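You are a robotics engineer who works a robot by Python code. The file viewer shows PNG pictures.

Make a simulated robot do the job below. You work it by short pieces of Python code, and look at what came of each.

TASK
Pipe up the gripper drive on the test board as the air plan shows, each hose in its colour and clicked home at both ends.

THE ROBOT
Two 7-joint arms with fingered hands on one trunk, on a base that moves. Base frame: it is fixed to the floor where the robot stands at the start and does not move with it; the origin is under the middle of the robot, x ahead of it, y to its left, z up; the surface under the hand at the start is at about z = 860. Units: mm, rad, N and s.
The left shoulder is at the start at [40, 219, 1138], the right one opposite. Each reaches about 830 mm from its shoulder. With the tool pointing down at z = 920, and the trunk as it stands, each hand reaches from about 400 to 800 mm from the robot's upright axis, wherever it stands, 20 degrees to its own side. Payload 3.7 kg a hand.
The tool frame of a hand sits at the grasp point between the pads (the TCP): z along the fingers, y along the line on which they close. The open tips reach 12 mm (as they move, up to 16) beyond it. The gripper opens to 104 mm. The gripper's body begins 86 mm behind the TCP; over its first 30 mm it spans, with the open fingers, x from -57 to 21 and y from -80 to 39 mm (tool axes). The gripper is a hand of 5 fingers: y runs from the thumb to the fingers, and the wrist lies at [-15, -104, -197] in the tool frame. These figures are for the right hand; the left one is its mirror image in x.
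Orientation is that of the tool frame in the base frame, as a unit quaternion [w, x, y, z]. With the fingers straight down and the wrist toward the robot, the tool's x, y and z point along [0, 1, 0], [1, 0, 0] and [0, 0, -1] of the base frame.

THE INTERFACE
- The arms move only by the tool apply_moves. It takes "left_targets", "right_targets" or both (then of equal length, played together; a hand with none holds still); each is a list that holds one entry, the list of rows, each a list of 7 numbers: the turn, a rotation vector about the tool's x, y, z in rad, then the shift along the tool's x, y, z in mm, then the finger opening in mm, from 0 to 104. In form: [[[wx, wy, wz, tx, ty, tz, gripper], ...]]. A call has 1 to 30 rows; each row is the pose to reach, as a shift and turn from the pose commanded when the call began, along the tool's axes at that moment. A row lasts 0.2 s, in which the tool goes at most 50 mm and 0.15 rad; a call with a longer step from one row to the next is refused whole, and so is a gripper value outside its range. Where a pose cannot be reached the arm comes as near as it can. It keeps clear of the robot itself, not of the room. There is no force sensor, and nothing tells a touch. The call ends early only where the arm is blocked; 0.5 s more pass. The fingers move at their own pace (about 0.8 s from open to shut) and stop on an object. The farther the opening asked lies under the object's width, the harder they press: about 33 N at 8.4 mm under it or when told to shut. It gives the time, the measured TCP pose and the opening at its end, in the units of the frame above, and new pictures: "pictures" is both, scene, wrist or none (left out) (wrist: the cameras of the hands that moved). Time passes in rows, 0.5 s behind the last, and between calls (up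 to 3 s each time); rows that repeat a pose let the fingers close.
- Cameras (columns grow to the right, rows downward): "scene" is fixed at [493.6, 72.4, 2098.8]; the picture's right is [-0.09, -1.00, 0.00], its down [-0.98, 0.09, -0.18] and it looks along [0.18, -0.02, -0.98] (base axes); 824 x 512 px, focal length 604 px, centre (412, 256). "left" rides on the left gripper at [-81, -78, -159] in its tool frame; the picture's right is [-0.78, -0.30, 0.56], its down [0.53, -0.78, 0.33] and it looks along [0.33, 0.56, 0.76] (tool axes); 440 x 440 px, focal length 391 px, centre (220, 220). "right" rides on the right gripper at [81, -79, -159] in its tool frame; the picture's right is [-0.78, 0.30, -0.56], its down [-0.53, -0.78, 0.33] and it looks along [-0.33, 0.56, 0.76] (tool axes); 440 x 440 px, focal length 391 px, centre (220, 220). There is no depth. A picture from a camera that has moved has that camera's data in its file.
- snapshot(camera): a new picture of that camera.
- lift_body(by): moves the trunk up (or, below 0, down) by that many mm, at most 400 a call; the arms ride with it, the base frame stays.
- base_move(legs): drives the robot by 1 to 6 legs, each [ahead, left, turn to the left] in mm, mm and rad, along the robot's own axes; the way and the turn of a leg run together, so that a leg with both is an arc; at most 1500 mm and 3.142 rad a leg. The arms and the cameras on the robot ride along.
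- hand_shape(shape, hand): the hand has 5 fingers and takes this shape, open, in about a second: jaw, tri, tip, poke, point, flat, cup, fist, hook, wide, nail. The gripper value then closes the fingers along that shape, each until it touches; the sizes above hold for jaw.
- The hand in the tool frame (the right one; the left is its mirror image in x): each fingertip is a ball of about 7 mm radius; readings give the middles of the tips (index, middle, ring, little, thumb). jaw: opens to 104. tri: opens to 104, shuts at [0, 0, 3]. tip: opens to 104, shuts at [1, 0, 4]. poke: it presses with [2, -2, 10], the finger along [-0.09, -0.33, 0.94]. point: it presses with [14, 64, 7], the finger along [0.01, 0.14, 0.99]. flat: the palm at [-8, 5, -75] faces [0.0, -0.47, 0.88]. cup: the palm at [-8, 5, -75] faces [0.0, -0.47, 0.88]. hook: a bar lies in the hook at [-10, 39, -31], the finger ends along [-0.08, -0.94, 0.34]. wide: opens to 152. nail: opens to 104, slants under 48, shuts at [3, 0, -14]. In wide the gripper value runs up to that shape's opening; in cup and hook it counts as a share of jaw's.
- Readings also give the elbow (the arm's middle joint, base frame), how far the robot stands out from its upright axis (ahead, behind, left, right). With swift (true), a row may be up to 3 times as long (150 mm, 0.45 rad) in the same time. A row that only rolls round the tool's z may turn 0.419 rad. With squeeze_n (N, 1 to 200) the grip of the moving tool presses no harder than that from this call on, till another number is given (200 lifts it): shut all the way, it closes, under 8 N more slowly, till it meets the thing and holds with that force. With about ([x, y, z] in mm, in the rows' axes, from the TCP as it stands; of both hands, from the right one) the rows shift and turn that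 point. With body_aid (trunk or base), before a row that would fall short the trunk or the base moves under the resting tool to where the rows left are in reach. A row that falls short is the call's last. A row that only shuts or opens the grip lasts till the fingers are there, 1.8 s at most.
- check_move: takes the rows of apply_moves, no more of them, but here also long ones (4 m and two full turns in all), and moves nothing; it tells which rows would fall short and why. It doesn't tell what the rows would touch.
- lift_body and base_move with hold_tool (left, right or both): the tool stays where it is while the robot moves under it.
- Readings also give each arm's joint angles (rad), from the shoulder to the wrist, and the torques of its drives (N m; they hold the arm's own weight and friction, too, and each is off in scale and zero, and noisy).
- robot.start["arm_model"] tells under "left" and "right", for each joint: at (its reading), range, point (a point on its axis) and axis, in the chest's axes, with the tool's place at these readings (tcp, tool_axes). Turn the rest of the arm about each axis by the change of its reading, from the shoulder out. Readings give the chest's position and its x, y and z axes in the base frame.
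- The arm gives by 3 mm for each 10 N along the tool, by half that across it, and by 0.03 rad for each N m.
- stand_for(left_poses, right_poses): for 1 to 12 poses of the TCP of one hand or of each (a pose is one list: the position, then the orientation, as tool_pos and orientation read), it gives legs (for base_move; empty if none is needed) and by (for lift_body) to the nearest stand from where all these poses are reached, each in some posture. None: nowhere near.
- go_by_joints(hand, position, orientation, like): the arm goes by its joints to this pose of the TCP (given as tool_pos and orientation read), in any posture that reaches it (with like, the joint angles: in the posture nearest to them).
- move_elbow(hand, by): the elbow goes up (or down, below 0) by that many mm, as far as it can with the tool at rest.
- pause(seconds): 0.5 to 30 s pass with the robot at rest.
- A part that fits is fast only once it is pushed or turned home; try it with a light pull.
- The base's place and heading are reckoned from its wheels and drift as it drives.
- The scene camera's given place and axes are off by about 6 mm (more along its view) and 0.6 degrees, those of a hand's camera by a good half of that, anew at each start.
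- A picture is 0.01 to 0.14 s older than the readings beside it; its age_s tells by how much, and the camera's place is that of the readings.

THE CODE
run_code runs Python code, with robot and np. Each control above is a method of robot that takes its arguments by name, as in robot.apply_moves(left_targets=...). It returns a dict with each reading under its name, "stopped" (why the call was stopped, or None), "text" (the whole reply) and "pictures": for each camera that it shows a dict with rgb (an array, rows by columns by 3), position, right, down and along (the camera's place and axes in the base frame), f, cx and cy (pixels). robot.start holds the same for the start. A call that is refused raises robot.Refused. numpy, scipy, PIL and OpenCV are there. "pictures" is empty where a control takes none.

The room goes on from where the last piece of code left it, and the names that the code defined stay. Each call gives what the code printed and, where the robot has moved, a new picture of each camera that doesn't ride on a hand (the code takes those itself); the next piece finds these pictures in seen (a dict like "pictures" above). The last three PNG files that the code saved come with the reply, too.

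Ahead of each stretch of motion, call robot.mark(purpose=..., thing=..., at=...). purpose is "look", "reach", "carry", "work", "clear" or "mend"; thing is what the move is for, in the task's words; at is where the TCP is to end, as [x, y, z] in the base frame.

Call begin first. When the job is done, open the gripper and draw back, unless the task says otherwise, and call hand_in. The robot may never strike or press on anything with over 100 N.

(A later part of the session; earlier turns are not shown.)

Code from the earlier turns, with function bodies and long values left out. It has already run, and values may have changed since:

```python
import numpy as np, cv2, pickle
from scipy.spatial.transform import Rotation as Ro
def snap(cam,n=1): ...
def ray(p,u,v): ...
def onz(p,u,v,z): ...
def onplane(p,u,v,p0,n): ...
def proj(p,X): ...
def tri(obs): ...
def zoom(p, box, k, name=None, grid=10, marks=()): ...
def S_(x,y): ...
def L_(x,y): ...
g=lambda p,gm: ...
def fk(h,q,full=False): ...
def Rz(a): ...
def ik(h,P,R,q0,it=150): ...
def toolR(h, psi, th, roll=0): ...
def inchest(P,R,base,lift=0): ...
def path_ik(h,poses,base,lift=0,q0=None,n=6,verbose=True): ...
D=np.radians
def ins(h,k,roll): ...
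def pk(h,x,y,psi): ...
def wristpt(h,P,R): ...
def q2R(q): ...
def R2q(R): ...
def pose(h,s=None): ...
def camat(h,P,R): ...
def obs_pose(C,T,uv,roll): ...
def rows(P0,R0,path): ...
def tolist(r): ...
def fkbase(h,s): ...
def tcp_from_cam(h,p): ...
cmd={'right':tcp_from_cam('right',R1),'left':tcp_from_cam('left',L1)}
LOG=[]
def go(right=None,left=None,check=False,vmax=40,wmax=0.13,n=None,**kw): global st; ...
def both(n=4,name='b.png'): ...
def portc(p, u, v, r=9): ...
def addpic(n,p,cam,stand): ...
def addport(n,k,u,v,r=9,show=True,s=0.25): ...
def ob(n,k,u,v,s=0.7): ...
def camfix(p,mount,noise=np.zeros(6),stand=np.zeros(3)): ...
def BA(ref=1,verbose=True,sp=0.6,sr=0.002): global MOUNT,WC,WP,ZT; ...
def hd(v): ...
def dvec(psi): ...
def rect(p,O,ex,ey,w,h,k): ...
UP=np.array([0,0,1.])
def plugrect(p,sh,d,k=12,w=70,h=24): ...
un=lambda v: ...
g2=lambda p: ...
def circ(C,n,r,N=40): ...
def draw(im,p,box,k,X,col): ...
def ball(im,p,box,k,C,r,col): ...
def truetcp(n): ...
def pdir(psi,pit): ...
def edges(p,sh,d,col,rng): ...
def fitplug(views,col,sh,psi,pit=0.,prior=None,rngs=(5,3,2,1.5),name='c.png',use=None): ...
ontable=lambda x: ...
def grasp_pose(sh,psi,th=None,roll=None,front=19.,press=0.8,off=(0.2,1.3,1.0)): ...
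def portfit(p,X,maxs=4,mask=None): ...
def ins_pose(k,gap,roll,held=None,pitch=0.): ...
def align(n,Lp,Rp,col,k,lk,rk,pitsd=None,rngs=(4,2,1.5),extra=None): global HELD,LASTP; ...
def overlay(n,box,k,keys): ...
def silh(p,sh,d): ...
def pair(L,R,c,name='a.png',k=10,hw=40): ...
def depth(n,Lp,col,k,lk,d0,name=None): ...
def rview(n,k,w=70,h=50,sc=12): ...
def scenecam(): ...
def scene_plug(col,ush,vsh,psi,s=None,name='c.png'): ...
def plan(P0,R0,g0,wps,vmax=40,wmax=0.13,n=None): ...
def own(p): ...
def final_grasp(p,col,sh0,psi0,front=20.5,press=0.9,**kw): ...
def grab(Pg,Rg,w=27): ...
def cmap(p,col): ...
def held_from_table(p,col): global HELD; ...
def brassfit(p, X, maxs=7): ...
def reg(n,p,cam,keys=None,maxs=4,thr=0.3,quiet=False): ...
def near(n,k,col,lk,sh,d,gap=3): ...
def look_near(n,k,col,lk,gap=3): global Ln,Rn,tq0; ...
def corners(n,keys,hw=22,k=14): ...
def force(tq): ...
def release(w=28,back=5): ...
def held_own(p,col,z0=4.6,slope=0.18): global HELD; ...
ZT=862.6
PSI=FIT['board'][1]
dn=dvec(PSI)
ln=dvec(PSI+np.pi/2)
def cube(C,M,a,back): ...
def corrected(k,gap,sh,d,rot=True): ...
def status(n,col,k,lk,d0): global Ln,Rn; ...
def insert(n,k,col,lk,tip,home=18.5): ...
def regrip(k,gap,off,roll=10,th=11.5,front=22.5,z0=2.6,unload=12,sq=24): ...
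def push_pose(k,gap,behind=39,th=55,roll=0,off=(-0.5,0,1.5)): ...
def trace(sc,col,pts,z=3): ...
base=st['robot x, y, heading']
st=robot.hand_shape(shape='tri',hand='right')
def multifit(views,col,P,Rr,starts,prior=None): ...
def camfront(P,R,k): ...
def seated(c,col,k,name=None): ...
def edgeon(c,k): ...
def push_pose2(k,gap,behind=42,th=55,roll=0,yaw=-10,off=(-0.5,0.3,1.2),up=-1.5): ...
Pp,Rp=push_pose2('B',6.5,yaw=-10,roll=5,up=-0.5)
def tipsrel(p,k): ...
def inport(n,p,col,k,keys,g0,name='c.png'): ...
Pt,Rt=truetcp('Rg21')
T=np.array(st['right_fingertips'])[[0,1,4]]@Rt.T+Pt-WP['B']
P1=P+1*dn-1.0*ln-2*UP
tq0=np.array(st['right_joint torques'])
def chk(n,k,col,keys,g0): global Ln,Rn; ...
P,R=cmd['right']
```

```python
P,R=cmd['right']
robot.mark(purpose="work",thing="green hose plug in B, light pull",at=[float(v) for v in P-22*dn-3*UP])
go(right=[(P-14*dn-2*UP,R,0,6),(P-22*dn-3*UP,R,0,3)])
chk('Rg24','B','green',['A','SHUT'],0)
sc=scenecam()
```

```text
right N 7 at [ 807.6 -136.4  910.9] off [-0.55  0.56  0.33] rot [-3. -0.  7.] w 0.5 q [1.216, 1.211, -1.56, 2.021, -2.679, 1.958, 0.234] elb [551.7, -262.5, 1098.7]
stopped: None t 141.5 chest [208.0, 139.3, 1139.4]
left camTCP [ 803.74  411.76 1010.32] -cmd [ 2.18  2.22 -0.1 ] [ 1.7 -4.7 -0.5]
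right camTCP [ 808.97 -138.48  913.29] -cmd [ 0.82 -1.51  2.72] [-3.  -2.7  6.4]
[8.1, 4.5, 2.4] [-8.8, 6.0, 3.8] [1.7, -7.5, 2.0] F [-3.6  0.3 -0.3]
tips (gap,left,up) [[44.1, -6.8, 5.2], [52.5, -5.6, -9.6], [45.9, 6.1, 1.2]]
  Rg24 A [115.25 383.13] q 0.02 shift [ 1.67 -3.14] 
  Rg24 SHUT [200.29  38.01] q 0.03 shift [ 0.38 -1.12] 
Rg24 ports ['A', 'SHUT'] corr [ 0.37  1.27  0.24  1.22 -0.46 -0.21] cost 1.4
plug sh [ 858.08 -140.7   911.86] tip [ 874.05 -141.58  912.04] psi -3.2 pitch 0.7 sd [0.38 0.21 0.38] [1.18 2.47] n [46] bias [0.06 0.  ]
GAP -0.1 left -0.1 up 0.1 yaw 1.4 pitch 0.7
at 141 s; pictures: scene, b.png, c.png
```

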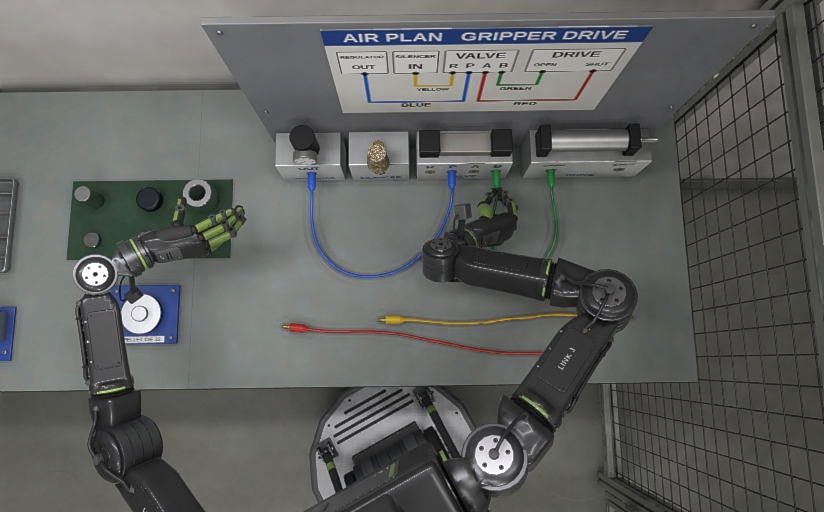

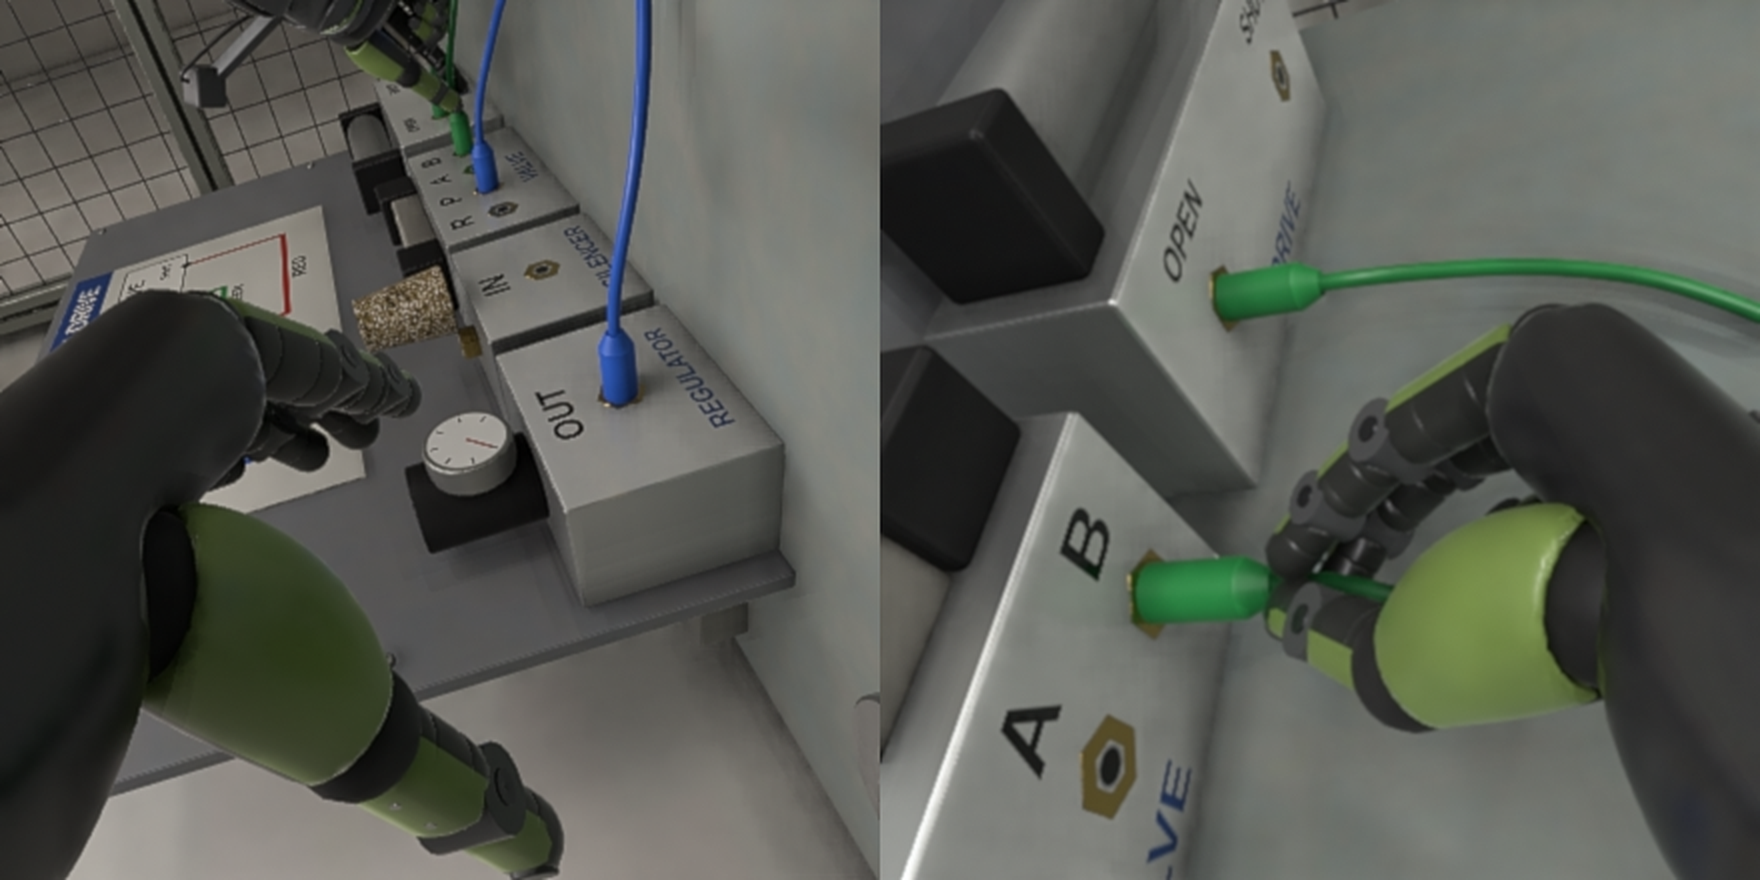

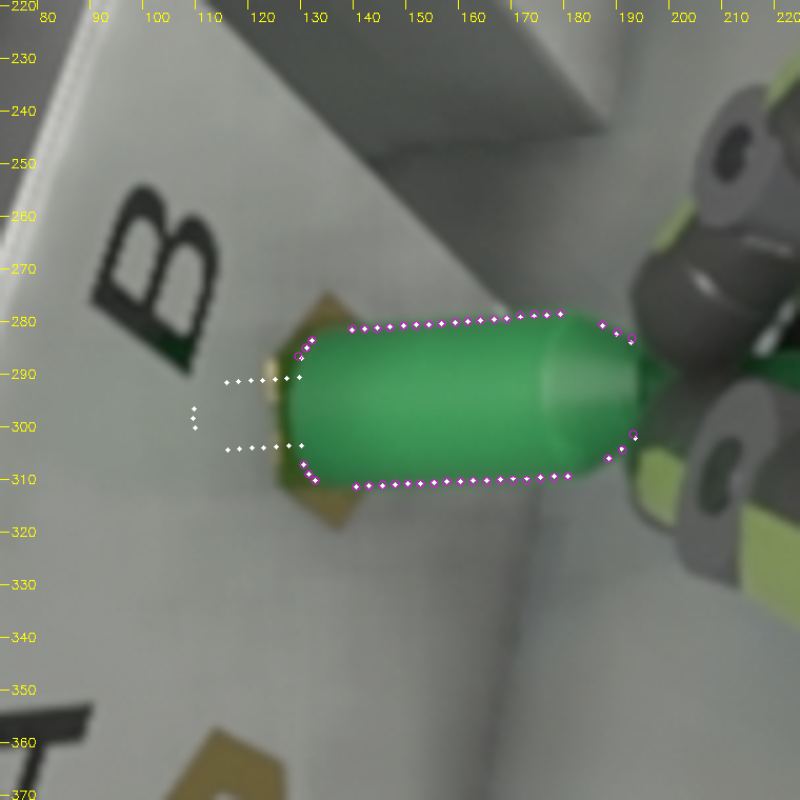

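```python
yl=scene_plug('yellow',386,320,85,sc,name=None);rl=scene_plug('red',289,327,80,sc,name=None);rr=scene_plug('red',580,356,-100,sc,name=None)
yr=(onz(sc,627,318,ZT+8),D(-95),0);print(yr)
print('edge',onz(sc,600,383,ZT),onz(sc,300,388,ZT))
def chkpath(ws,h='right'):
    r=robot.check_move(**{h+'_targets':tolist(rows(*cmd[h],[(P,R,30) for P,R in ws]))});print(r['text'].split('\n')[0])
P,R=cmd['right'];U=(np.array([760,-150,990.]),toolR('right',D(-10),D(15),D(5)))
for nm,pl in (('yr',yr),('yl',yl),('rl',rl),('rr',rr)):
    Pg,Rg=grasp_pose(pl[0],pl[1],front=20.5);print(nm,Pg)
    chkpath([U,(Pg+[0,0,50],Rg),(Pg,Rg)])
    for lift in (0,90):
        path_ik('right',[U,(Pg+[0,0,50],Rg),(Pg,Rg)],base,lift,st['right_joint angles'],verbose=False)
        o=path_ik('right',[U,(Pg+[0,0,50],Rg),(Pg,Rg)],base,lift,st['right_joint angles'],verbose=False)
        print(' lift',lift,[(q.round(2).tolist(),round(e),round(er,2)) for q,e,er in o[1:]])
```

```text
plug sh [579.85 110.65 870.6 ] tip [581.34 126.58 870.6 ] psi 84.7 pitch -0.0 sd [0.15 0.3  0.05] [0.54 0.11] n [63] bias [0.01 0.3 ]
plug sh [583.66 305.24 870.6 ] tip [586.83 320.92 870.6 ] psi 78.6 pitch -0.0 sd [0.17 0.33 0.05] [0.58 0.11] n [63] bias [0.01 0.22]
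plug sh [ 471.44 -270.04  870.6 ] tip [ 468.66 -285.79  870.6 ] psi -100.0 pitch 0.0 sd [15.   15.    0.05] [17.19  0.11] n [0] bias [0. 0.]
(array([ 537.74, -375.81,  870.6 ]), np.float64(-1.6580627893946132), 0)
edge [ 414.67 -304.48  862.6 ] [461.76 294.13 862.6 ]
yr [ 539.57 -356.71  872.74]
right hand would fall short: row 2, 3 (row 2: joint 3, 6 at its end (1 is at the shoulder); short by 238.0 mm and 1.152 rad; another posture of the arm reaches the last pose; with body_aid the robot looks for a place from which the rows are in reach)
 lift 0 [([-0.0, 2.18, -0.89, 1.71, -0.96, 1.5, 0.13], 0, np.float64(0.0)), ([-0.14, 2.09, -0.85, 1.68, -0.97, 1.39, 0.15], 0, np.float64(0.0))]
 lift 90 [([0.33, 1.85, -1.09, 1.64, -1.25, 1.58, 0.29], 0, np.float64(0.0)), ([-0.14, 1.8, -0.8, 1.56, -1.19, 1.4, 0.27], 0, np.float64(0.0))]
yl [577.51  88.96 872.74]
right hand would fall short: row 2, 3 (row 2: joint 4 at its end (1 is at the shoulder); short by 158.0 mm and 0.873 rad; the last pose is in reach with the trunk moved by -250.0 mm; with body_aid the robot looks for a place from which the rows are in reach)
 lift 0 [([1.76, 1.01, -1.96, 2.49, -2.4, 1.75, -0.83], 94, np.float64(0.28)), ([1.54, 0.97, -2.03, 2.49, -2.67, 1.76, -0.8], 76, np.float64(0.21))]
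 lift 90 [([1.37, 0.94, -2.06, 2.49, -2.84, 1.74, -0.8], 47, np.float64(0.13)), ([1.55, 0.7, -2.48, 2.49, -2.84, 1.62, -0.45], 14, np.float64(0.06))]
rl [579.17 283.89 872.74]
every row is in reach
 lift 0 [([2.0, 0.09, -2.04, 2.13, -1.92, 1.53, -0.43], 0, np.float64(0.0)), ([1.86, 0.07, -2.11, 2.1, -2.06, 1.55, -0.37], 0, np.float64(0.0))]
 lift 90 [([1.74, 0.05, -2.15, 2.05, -2.17, 1.57, -0.35], 0, np.float64(0.0)), ([1.58, 0.05, -2.19, 1.97, -2.3, 1.58, -0.35], 0, np.float64(0.0))]
rr [ 475.04 -251.19  872.74]
right hand would fall short: row 2, 3 (row 2: joint 3, 6 at its end (1 is at the shoulder); short by 230.0 mm and 1.187 rad; another posture of the arm reaches the last pose; with body_aid the robot looks for a place from which the rows are in reach)
 lift 0 [([0.29, 2.2, -0.94, 2.15, -0.98, 1.49, 0.58], 0, np.float64(0.0)), ([0.09, 2.12, -0.92, 2.12, -1.02, 1.32, 0.58], 0, np.float64(0.0))]
 lift 90 [([0.46, 1.91, -1.19, 2.07, -1.22, 1.45, 0.71], 0, np.float64(0.0)), ([0.04, 1.83, -0.95, 1.99, -1.22, 1.27, 0.69], 0, np.float64(0.0))]
at 141 s; pictures: scene
```

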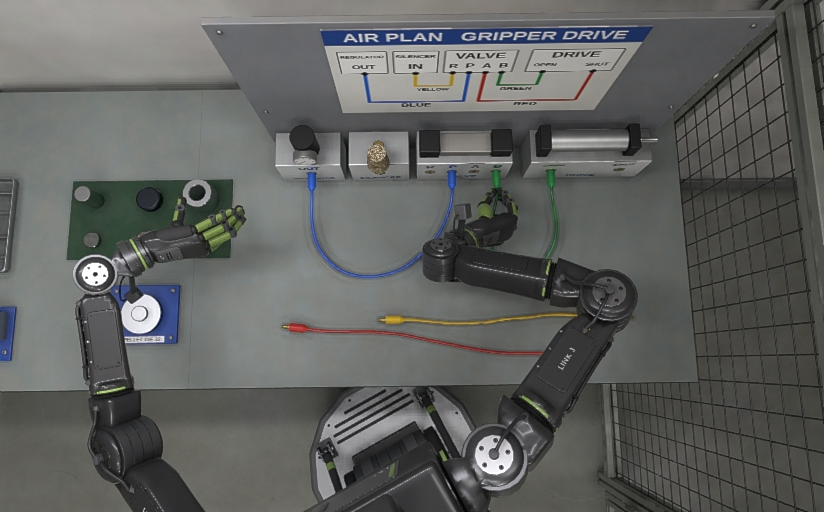

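```python
for c_,s_ in LOG:
    P_,R_=c_['right'];h=np.degrees(np.arctan2(R_[1,0],R_[0,0]))
    if h<-40: print(s_['clock'],P_.round(),round(h),s_['right_joint angles'],s_['right_elbow'])
Pg,Rg=grasp_pose(yr[0],yr[1],front=20.5)
def dense(ws,n=7):
    out=[];P0,R0=cmd['right']
    for P,R in ws:
        w=Ro.from_matrix(R@R0.T).as_rotvec()
        for s in np.linspace(0,1,n+1)[1:]: out.append((P0+s*(P-P0),Ro.from_rotvec(s*w).as_matrix()@R0))
        P0,R0=P,R
    return out
for U,V in [(([760,-190,980],5,20,8),([660,-330,970],-20,10,10)),(([760,-190,980],10,15,15),([620,-330,960],-10,10,15)),(([740,-220,980],0,25,15),([640,-330,960],-45,10,15)),(([740,-220,980],0,25,5),([600,-330,960],-30,10,0))]:
    ws=[(np.array(u[0],float),toolR('right',D(u[1]),D(u[2]),D(u[3]))) for u in (U,V)]+[(Pg+[0,0,40],Rg)]
    print(U,V);chkpath(dense(ws,9)+[(Pg,Rg)])
```

```text
47.5 [ 681. -219.  895.] -91 [1.941, 1.297, -2.238, 1.429, -1.215, 1.981, 0.571] [536.4, -283.9, 1166.2]
48.7 [ 683. -220.  872.] -91 [1.932, 1.262, -2.316, 1.389, -1.18, 1.908, 0.539] [544.4, -277.3, 1162.7]
50.0 [ 683. -220.  872.] -91 [1.932, 1.262, -2.316, 1.389, -1.182, 1.908, 0.539] [544.4, -277.3, 1162.7]
67.8 [683. 201. 899.] -95 [1.684, 0.302, -2.026, 1.011, -0.675, 1.742, 1.148] [639.5, 4.9, 1165.9]
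70.7 [684. 117. 874.] -95 [1.691, 0.539, -2.066, 1.241, -0.761, 1.679, 1.1] [645.9, -72.4, 1164.6]
71.8 [685. 118. 873.] -94 [1.686, 0.532, -2.065, 1.227, -0.757, 1.691, 1.087] [643.4, -68.1, 1161.7]
73.5 [663.  98. 909.] -94 [1.777, 0.641, -2.054, 1.417, -0.747, 1.691, 1.175] [636.1, -103.5, 1183.1]
([760, -190, 980], 5, 20, 8) ([660, -330, 970], -20, 10, 10)
every row is in reach
([760, -190, 980], 10, 15, 15) ([620, -330, 960], -10, 10, 15)
every row is in reach
([740, -220, 980], 0, 25, 15) ([640, -330, 960], -45, 10, 15)
every row is in reach
([740, -220, 980], 0, 25, 5) ([600, -330, 960], -30, 10, 0)
every row is in reach
at 141 s; pictures: scene
```

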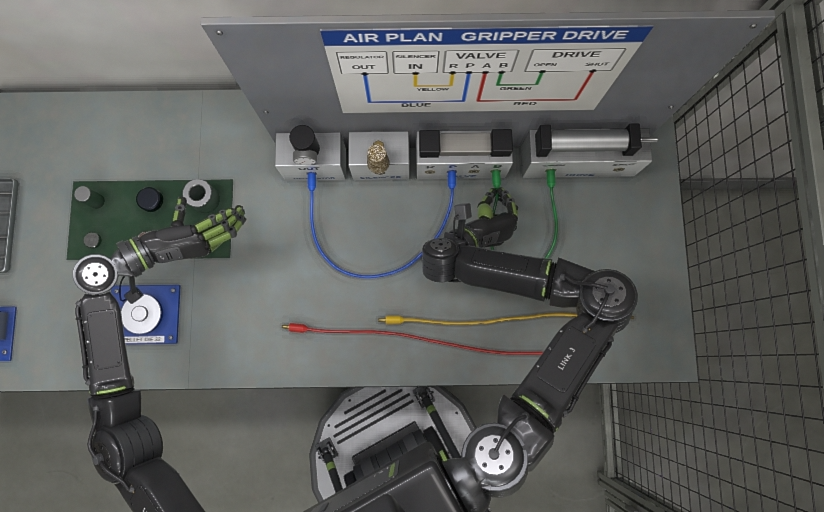

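```python
P,R=cmd['right']
go(right=[(P-6*dn,R,0,3)])
gp,F=chk('Rg25','B','green',['A','SHUT'],0)
if abs(gp)<1:
    P,R=cmd['right']
    robot.mark(purpose="clear",thing="green hose plug in B",at=[760.,-185.,980.])
    wps=[(P+3*dn,R,0,6),(P+3*dn,R,26,None,1.2),(P-8*dn+28*UP,toolR('right',PSI-D(6),D(47),D(6)),34),(np.array([750,-195,980.]),toolR('right',D(0),D(24),D(10)),34)]
    go(right=wps,check=True)
```

```text
right N 4 at [ 805.8 -134.8  911.2] off [3.63 1.68 0.63] rot [-1. -3.  6.] w 0.1 q [1.213, 1.215, -1.56, 2.035, -2.683, 1.965, 0.244] elb [552.8, -263.0, 1095.3]
stopped: None t 142.8 chest [209.2, 139.9, 1140.6]
left camTCP [ 804.11  411.73 1009.99] -cmd [ 2.56  2.19 -0.44] [ 1.6 -4.2 -0.7]
right camTCP [ 807.26 -136.83  911.42] -cmd [ 5.1  -0.35  0.85] [-0.5 -6.4 10. ]
[9.1, 3.6, 3.0] [-10.5, -1.8, 0.9] [4.1, -4.5, 2.6] F [-10.   -0.4   0. ]
tips (gap,left,up) [[44.8, -4.7, 4.9], [56.4, 4.1, -9.4], [46.5, 4.2, 1.8]]
  Rg25 A [110.74 380.22] q 0.02 shift [ 1.47 -1.42] 
  Rg25 SHUT [197.98  37.16] q 0.03 shift [-0.24  1.23] 
Rg25 ports ['A', 'SHUT'] corr [-0.27  1.23  1.26 -0.39 -0.43 -1.78] cost 2.6
plug sh [ 858.01 -140.74  911.89] tip [ 873.99 -141.28  912.39] psi -1.9 pitch 1.8 sd [0.39 0.23 0.4 ] [1.16 2.3 ] n [46] bias [0.08 0.  ]
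GAP -0.1 left -0.1 up 0.1 yaw 2.7 pitch 1.8
9 every row is in reach
right fingertips at the last pose, as now bent (base frame): [[759.0, -197.0, 983.0], [740.0, -191.0, 977.0], [701.0, -198.0, 1030.0], [688.0, -196.0, 1030.0], [754.0, -190.0, 982.0]]
at 143 s; pictures: scene, b.png, c.png
```

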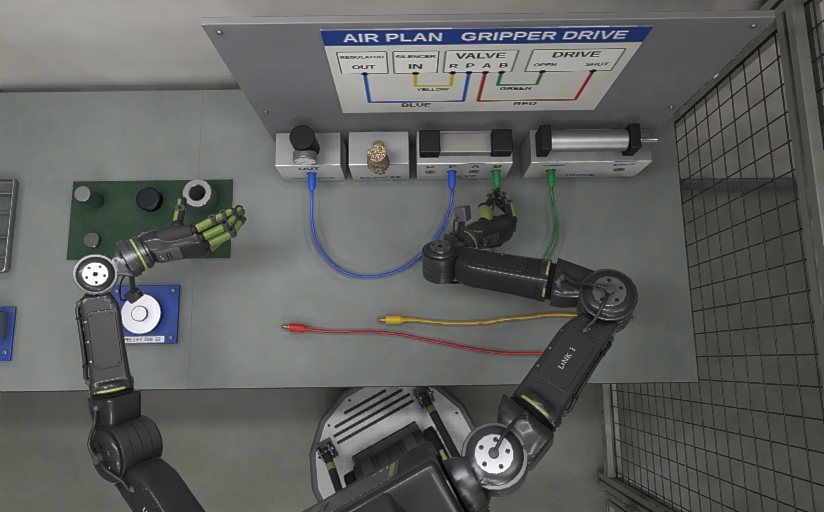

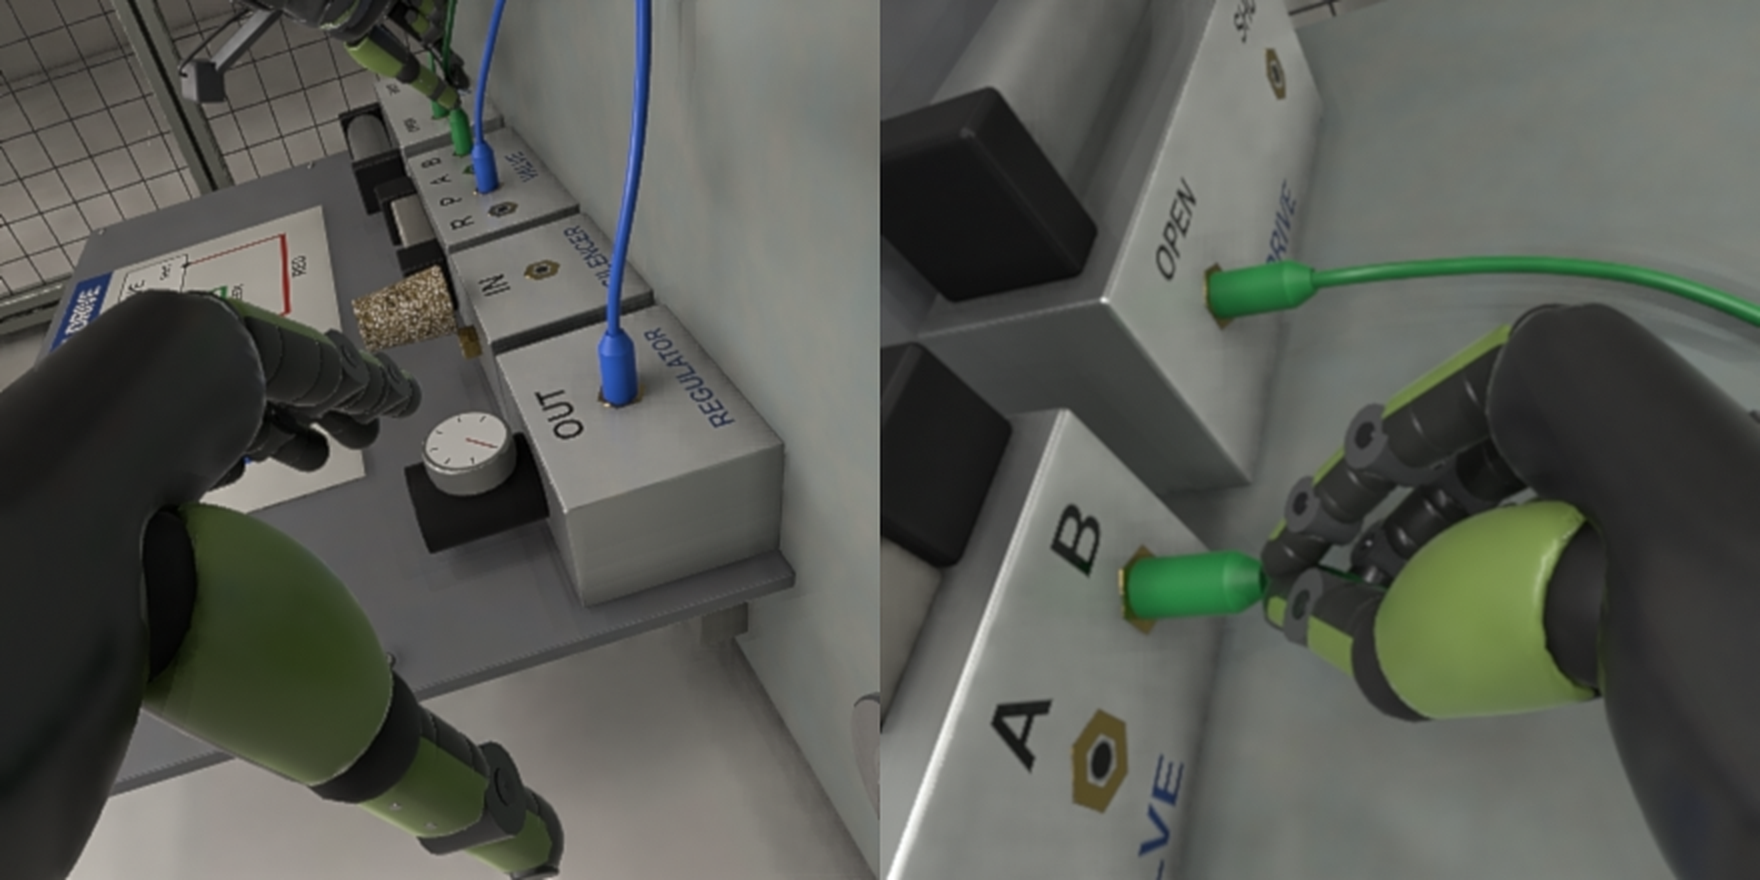

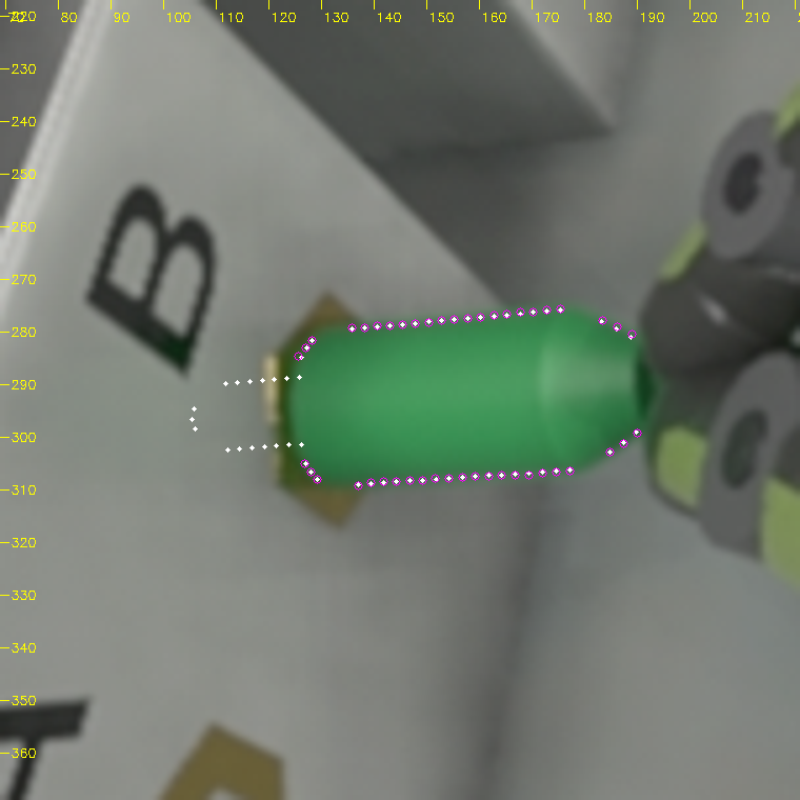

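```python
P,R=cmd['right']
robot.mark(purpose="clear",thing="green hose plug in B",at=[750.,-195.,980.])
go(right=[(P+3*dn,R,0,6),(P+3*dn,R,28,None,1.3)],n=3)
print(st['right_fingertips'])
THING="yellow hose, right plug"
Pg,Rg=grasp_pose(yr[0],yr[1],front=20.5)
wps=[(P-6*dn+28*UP,toolR('right',PSI-D(6),D(48),D(6)),34),(np.array([745,-205,980.]),toolR('right',D(0),D(25),D(12)),34),(np.array([640,-330,960.]),toolR('right',D(-45),D(10),D(13)),34),(Pg+[0,0,45],Rg,34),(Pg+[0,0,24],Rg,34,10)]
go(right=wps,check=True)
```

```text
right N 3 at [ 804.7 -135.6  911.9] off [-0.46  1.12  1.33] rot [-3.  4.  4.] w 27.4 q [1.215, 1.211, -1.559, 2.032, -2.676, 1.97, 0.237] elb [552.8, -263.0, 1095.3]
stopped: None t 144.2 chest [208.0, 138.4, 1140.4]
[[9.4, 22.4, 4.0], [-9.0, 21.9, 4.1], [-24.8, -7.2, -54.9], [-35.7, -8.4, -61.9], [-0.4, -22.2, 3.3]]
22 every row is in reach
right fingertips at the last pose, as now bent (base frame): [[517.0, -365.0, 898.0], [518.0, -348.0, 894.0], [553.0, -324.0, 948.0], [555.0, -312.0, 952.0], [561.0, -360.0, 894.0]]
at 144 s; pictures: scene
```

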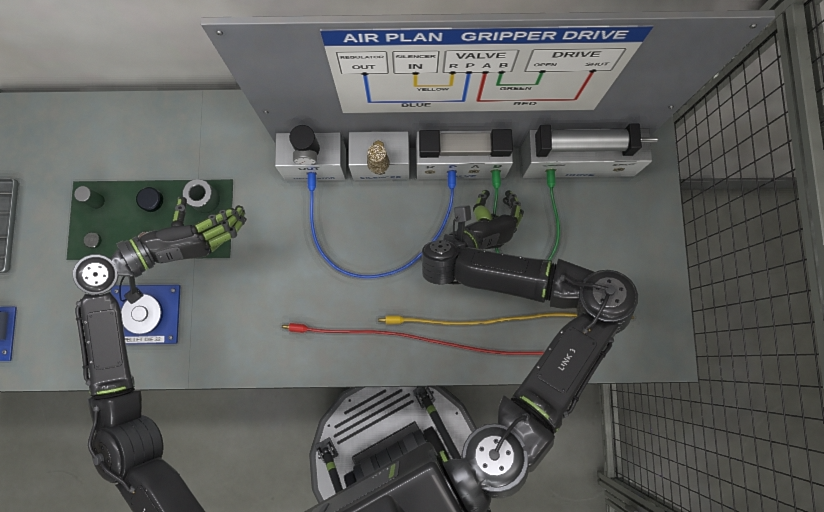

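```python
robot.mark(purpose="reach",thing=THING,at=[float(v) for v in Pg])
go(right=wps,squeeze_n=10)
L,R=both()
c,P,Rr=own(R)
sh,psi,_=multifit([c],'yellow',np.zeros(3),np.eye(3),[(yr[0]+[a,b,0],dvec(yr[1])) for a in(-3,3) for b in(-4,0,4)],prior=ontable)
Pg2,Rg2=final_grasp(R,'yellow',sh,psi)
```

```text
right N 22 at [ 540.5 -356.6  898.9] off [0.93 0.11 2.16] rot [-1.  5.  5.] w 32.3 q [0.562, 1.937, -1.117, 1.707, -1.258, 1.768, 0.307] elb [409.0, -341.8, 1229.6]
stopped: None t 148.9 chest [206.6, 138.6, 1141.7]
left camTCP [ 803.18  411.31 1010.64] -cmd [1.63 1.77 0.22] [ 2.  -5.  -0.8]
right camTCP [ 539.72 -357.56  897.  ] -cmd [ 0.16 -0.85  0.26] [-1.5  4.8  7.9]
7 [ 535.43 -377.76  870.6 ] [-0.16 -0.99 -0.  ]
7 [ 536.3  -372.74  870.6 ] [-0.11 -0.99 -0.  ]
9 [ 536.07 -373.21  870.6 ] [-0.09 -1.   -0.  ]
29 [ 539.19 -385.3   870.6 ] [-0.08 -1.   -0.  ]
54 [ 540.07 -374.6   870.6 ] [-0.09 -1.    0.  ]
54 [ 540.07 -374.6   870.6 ] [-0.09 -1.    0.  ]
plug sh [ 540.07 -374.6   870.6 ] tip [ 538.69 -390.54  870.6 ] psi -94.9 pitch 0.0 sd [0.05 0.12 0.05] [0.22 0.11] n [56] bias [0.44 0.44]
off [ 0.54 -0.37  1.21] move [  1.96   2.88 -24.31]
at 149 s; pictures: scene, b.png, c.png
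```

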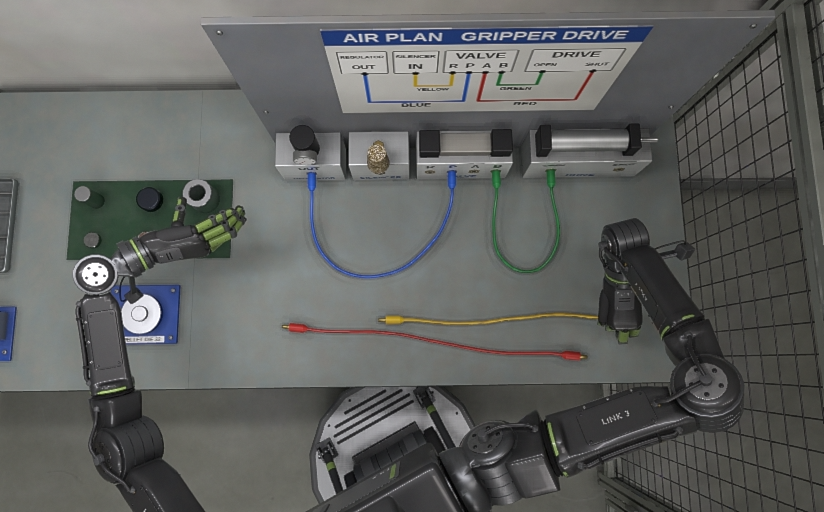

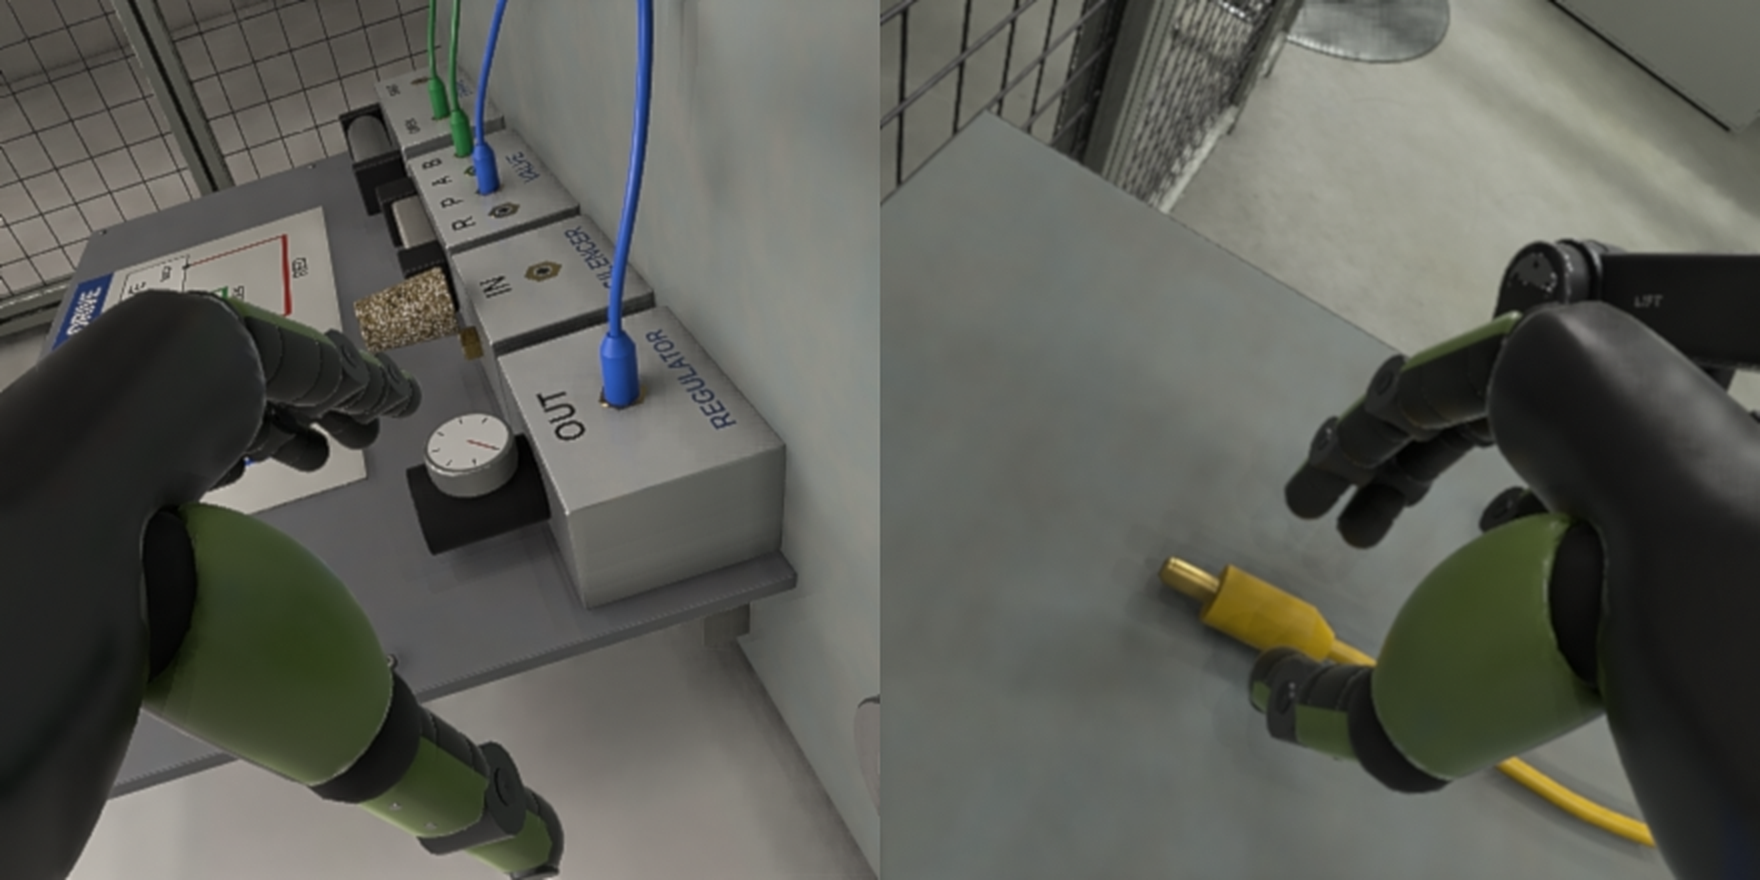

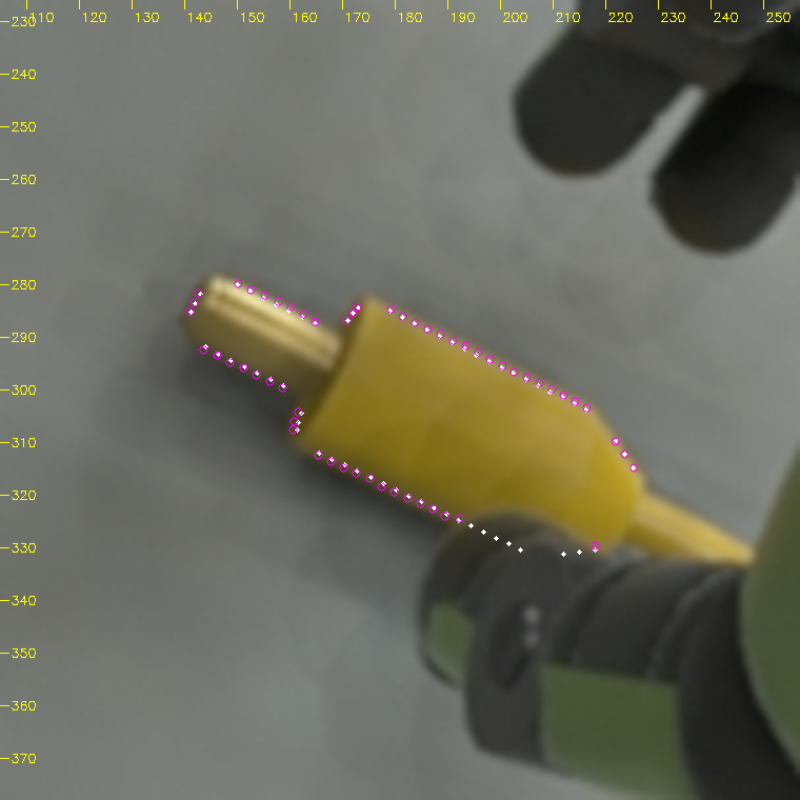

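```python
grab(Pg2,Rg2)
L,R=both();held_from_table(R,'yellow')
Ps,Rs=ins_pose('R',40,10,pitch=D(1));P,Rc=cmd['right']
print(camfront(Ps+56*dn,Rs,'R'))
wps=[(P+[0,0,8],Rc,0,4),(P+[6,8,40],Rc,0,14),(np.array([640,-260,965.]),toolR('right',D(-55),D(10),D(8)),0),(np.array([740,-70,965.]),toolR('right',D(-20),D(10),D(10)),0),(Ps-14*dn+[0,0,12],Rs,0),(Ps,Rs,0,10)]
go(right=wps,check=True,vmax=36)
```

```text
right N 6 at [ 541.9 -352.7  873.9] off [0.38 1.13 1.47] rot [-2. -0.  3.] w 27.8 q [0.546, 1.897, -1.148, 1.689, -1.271, 1.712, 0.323] elb [416.1, -344.3, 1217.8]
stopped: None t 150.3 chest [206.6, 138.6, 1141.7]
[[8.7, 19.7, 3.8], [-8.9, 20.5, 3.7], [-25.5, -7.7, -56.2], [-36.1, -8.4, -60.6], [-0.4, -21.0, 3.2]]
right N 2 at [ 541.9 -352.8  874.2] off [0.38 1.03 1.77] rot [-2. -0.  3.] w 14.5 q [0.546, 1.897, -1.148, 1.689, -1.271, 1.712, 0.323] elb [414.5, -340.1, 1219.1]
stopped: None t 152.0 chest [206.6, 138.7, 1141.7]
[[8.3, 12.8, 3.4], [-8.5, 14.4, 2.9], [-24.3, -6.7, -63.0], [-36.1, -7.9, -67.4], [-0.8, -11.7, 2.1]]
left camTCP [ 803.06  410.38 1010.75] -cmd [1.51 0.84 0.32] [ 1.3 -4.4 -1.1]
right camTCP [ 541.3  -355.24  875.02] -cmd [-0.23 -1.41  2.59] [-1.6  1.2  6. ]
plug sh [ 539.74 -373.65  870.6 ] tip [ 537.75 -389.52  870.6 ] psi -97.1 pitch 0.0 sd [0.05 0.11 0.05] [0.26 0.11] n [48] bias [0.56 0.49]
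held [18.72 -0.14  7.37] [0.98 0.04 0.18]
44.57065034054735
22 every row is in reach
right fingertips at the last pose, as now bent (base frame): [[800.0, -14.0, 911.0], [783.0, -14.0, 909.0], [756.0, -3.0, 973.0], [743.0, -2.0, 976.0], [793.0, 11.0, 916.0]]
at 152 s; pictures: scene, b.png
```

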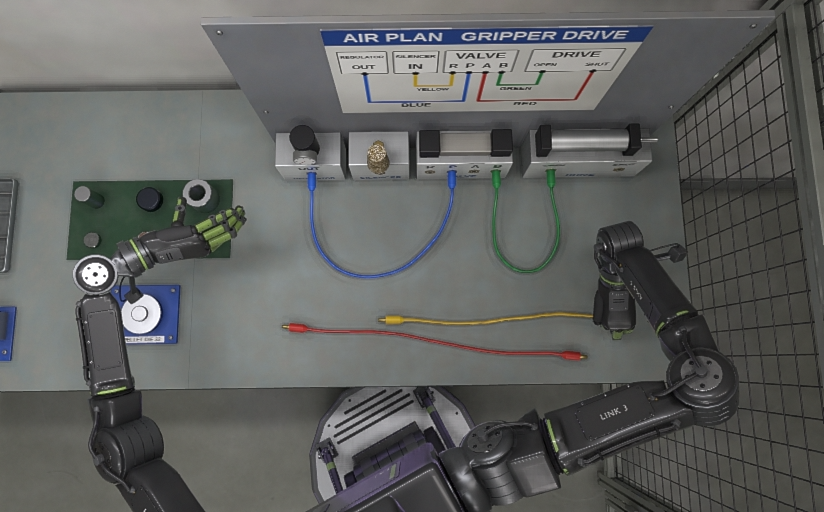

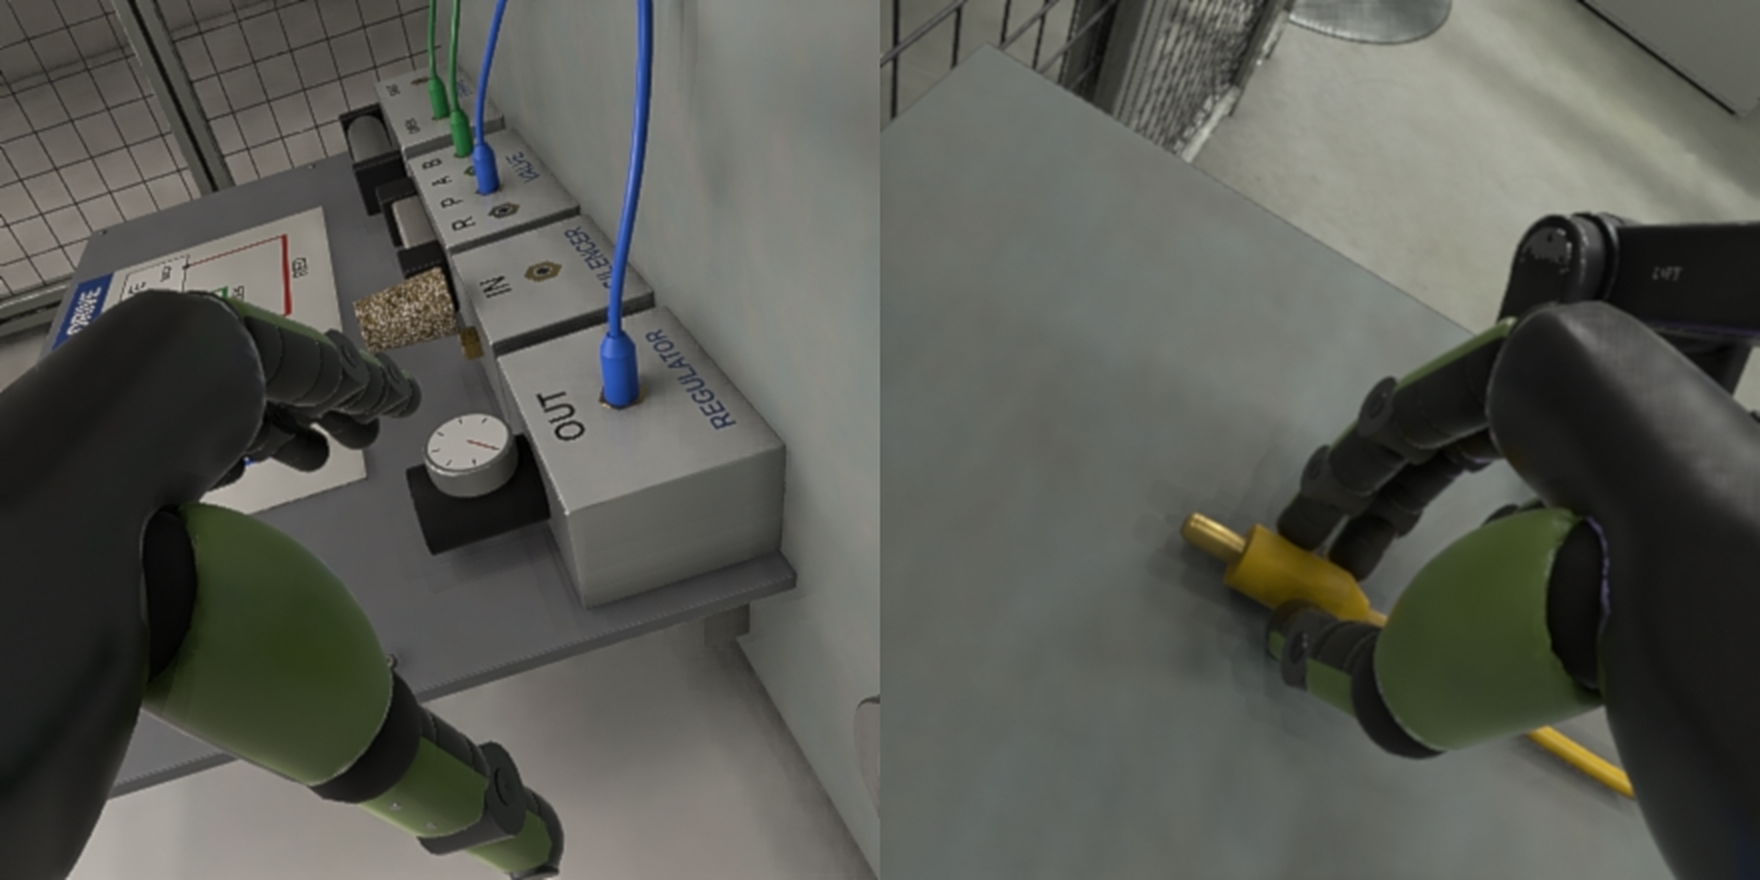

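```python
robot.mark(purpose="carry",thing=THING+" to R",at=[float(v) for v in Ps])
wps=[(P+[0,0,8],Rc,0,4),(P+[8,6,40],Rc,0,14),(np.array([655,-265,965.]),toolR('right',D(-55),D(10),D(8)),0),(np.array([750,-85,965.]),toolR('right',D(-20),D(10),D(10)),0),(Ps-10*dn+[0,0,14],Rs,0),(Ps,Rs,0,10)]
go(right=wps,vmax=32)
L,R=both(5);print(st['right_fingertips'])
```

```text
right N 23 at [791.2  -2.4 915.7] off [-1.95 -0.7   0.5 ] rot [-1.  1.  5.] w 14.0 q [-0.956, 2.433, 0.6, 1.733, -1.496, 1.396, -0.244] elb [601.7, -144.9, 1269.6]
stopped: None t 157.0 chest [208.0, 140.5, 1141.0]
left camTCP [ 803.24  410.67 1010.87] -cmd [1.69 1.13 0.45] [ 1.3 -4.6 -1.2]
right camTCP [793.38  -4.08 916.92] -cmd [ 0.22 -2.38  1.72] [-0.5  0.4  8. ]
[[8.8, 13.0, 2.9], [-8.0, 13.7, 4.1], [-25.3, -3.7, -65.2], [-37.3, -6.2, -69.4], [-0.8, -11.7, 2.1]]
at 157 s; pictures: scene, b.png
```

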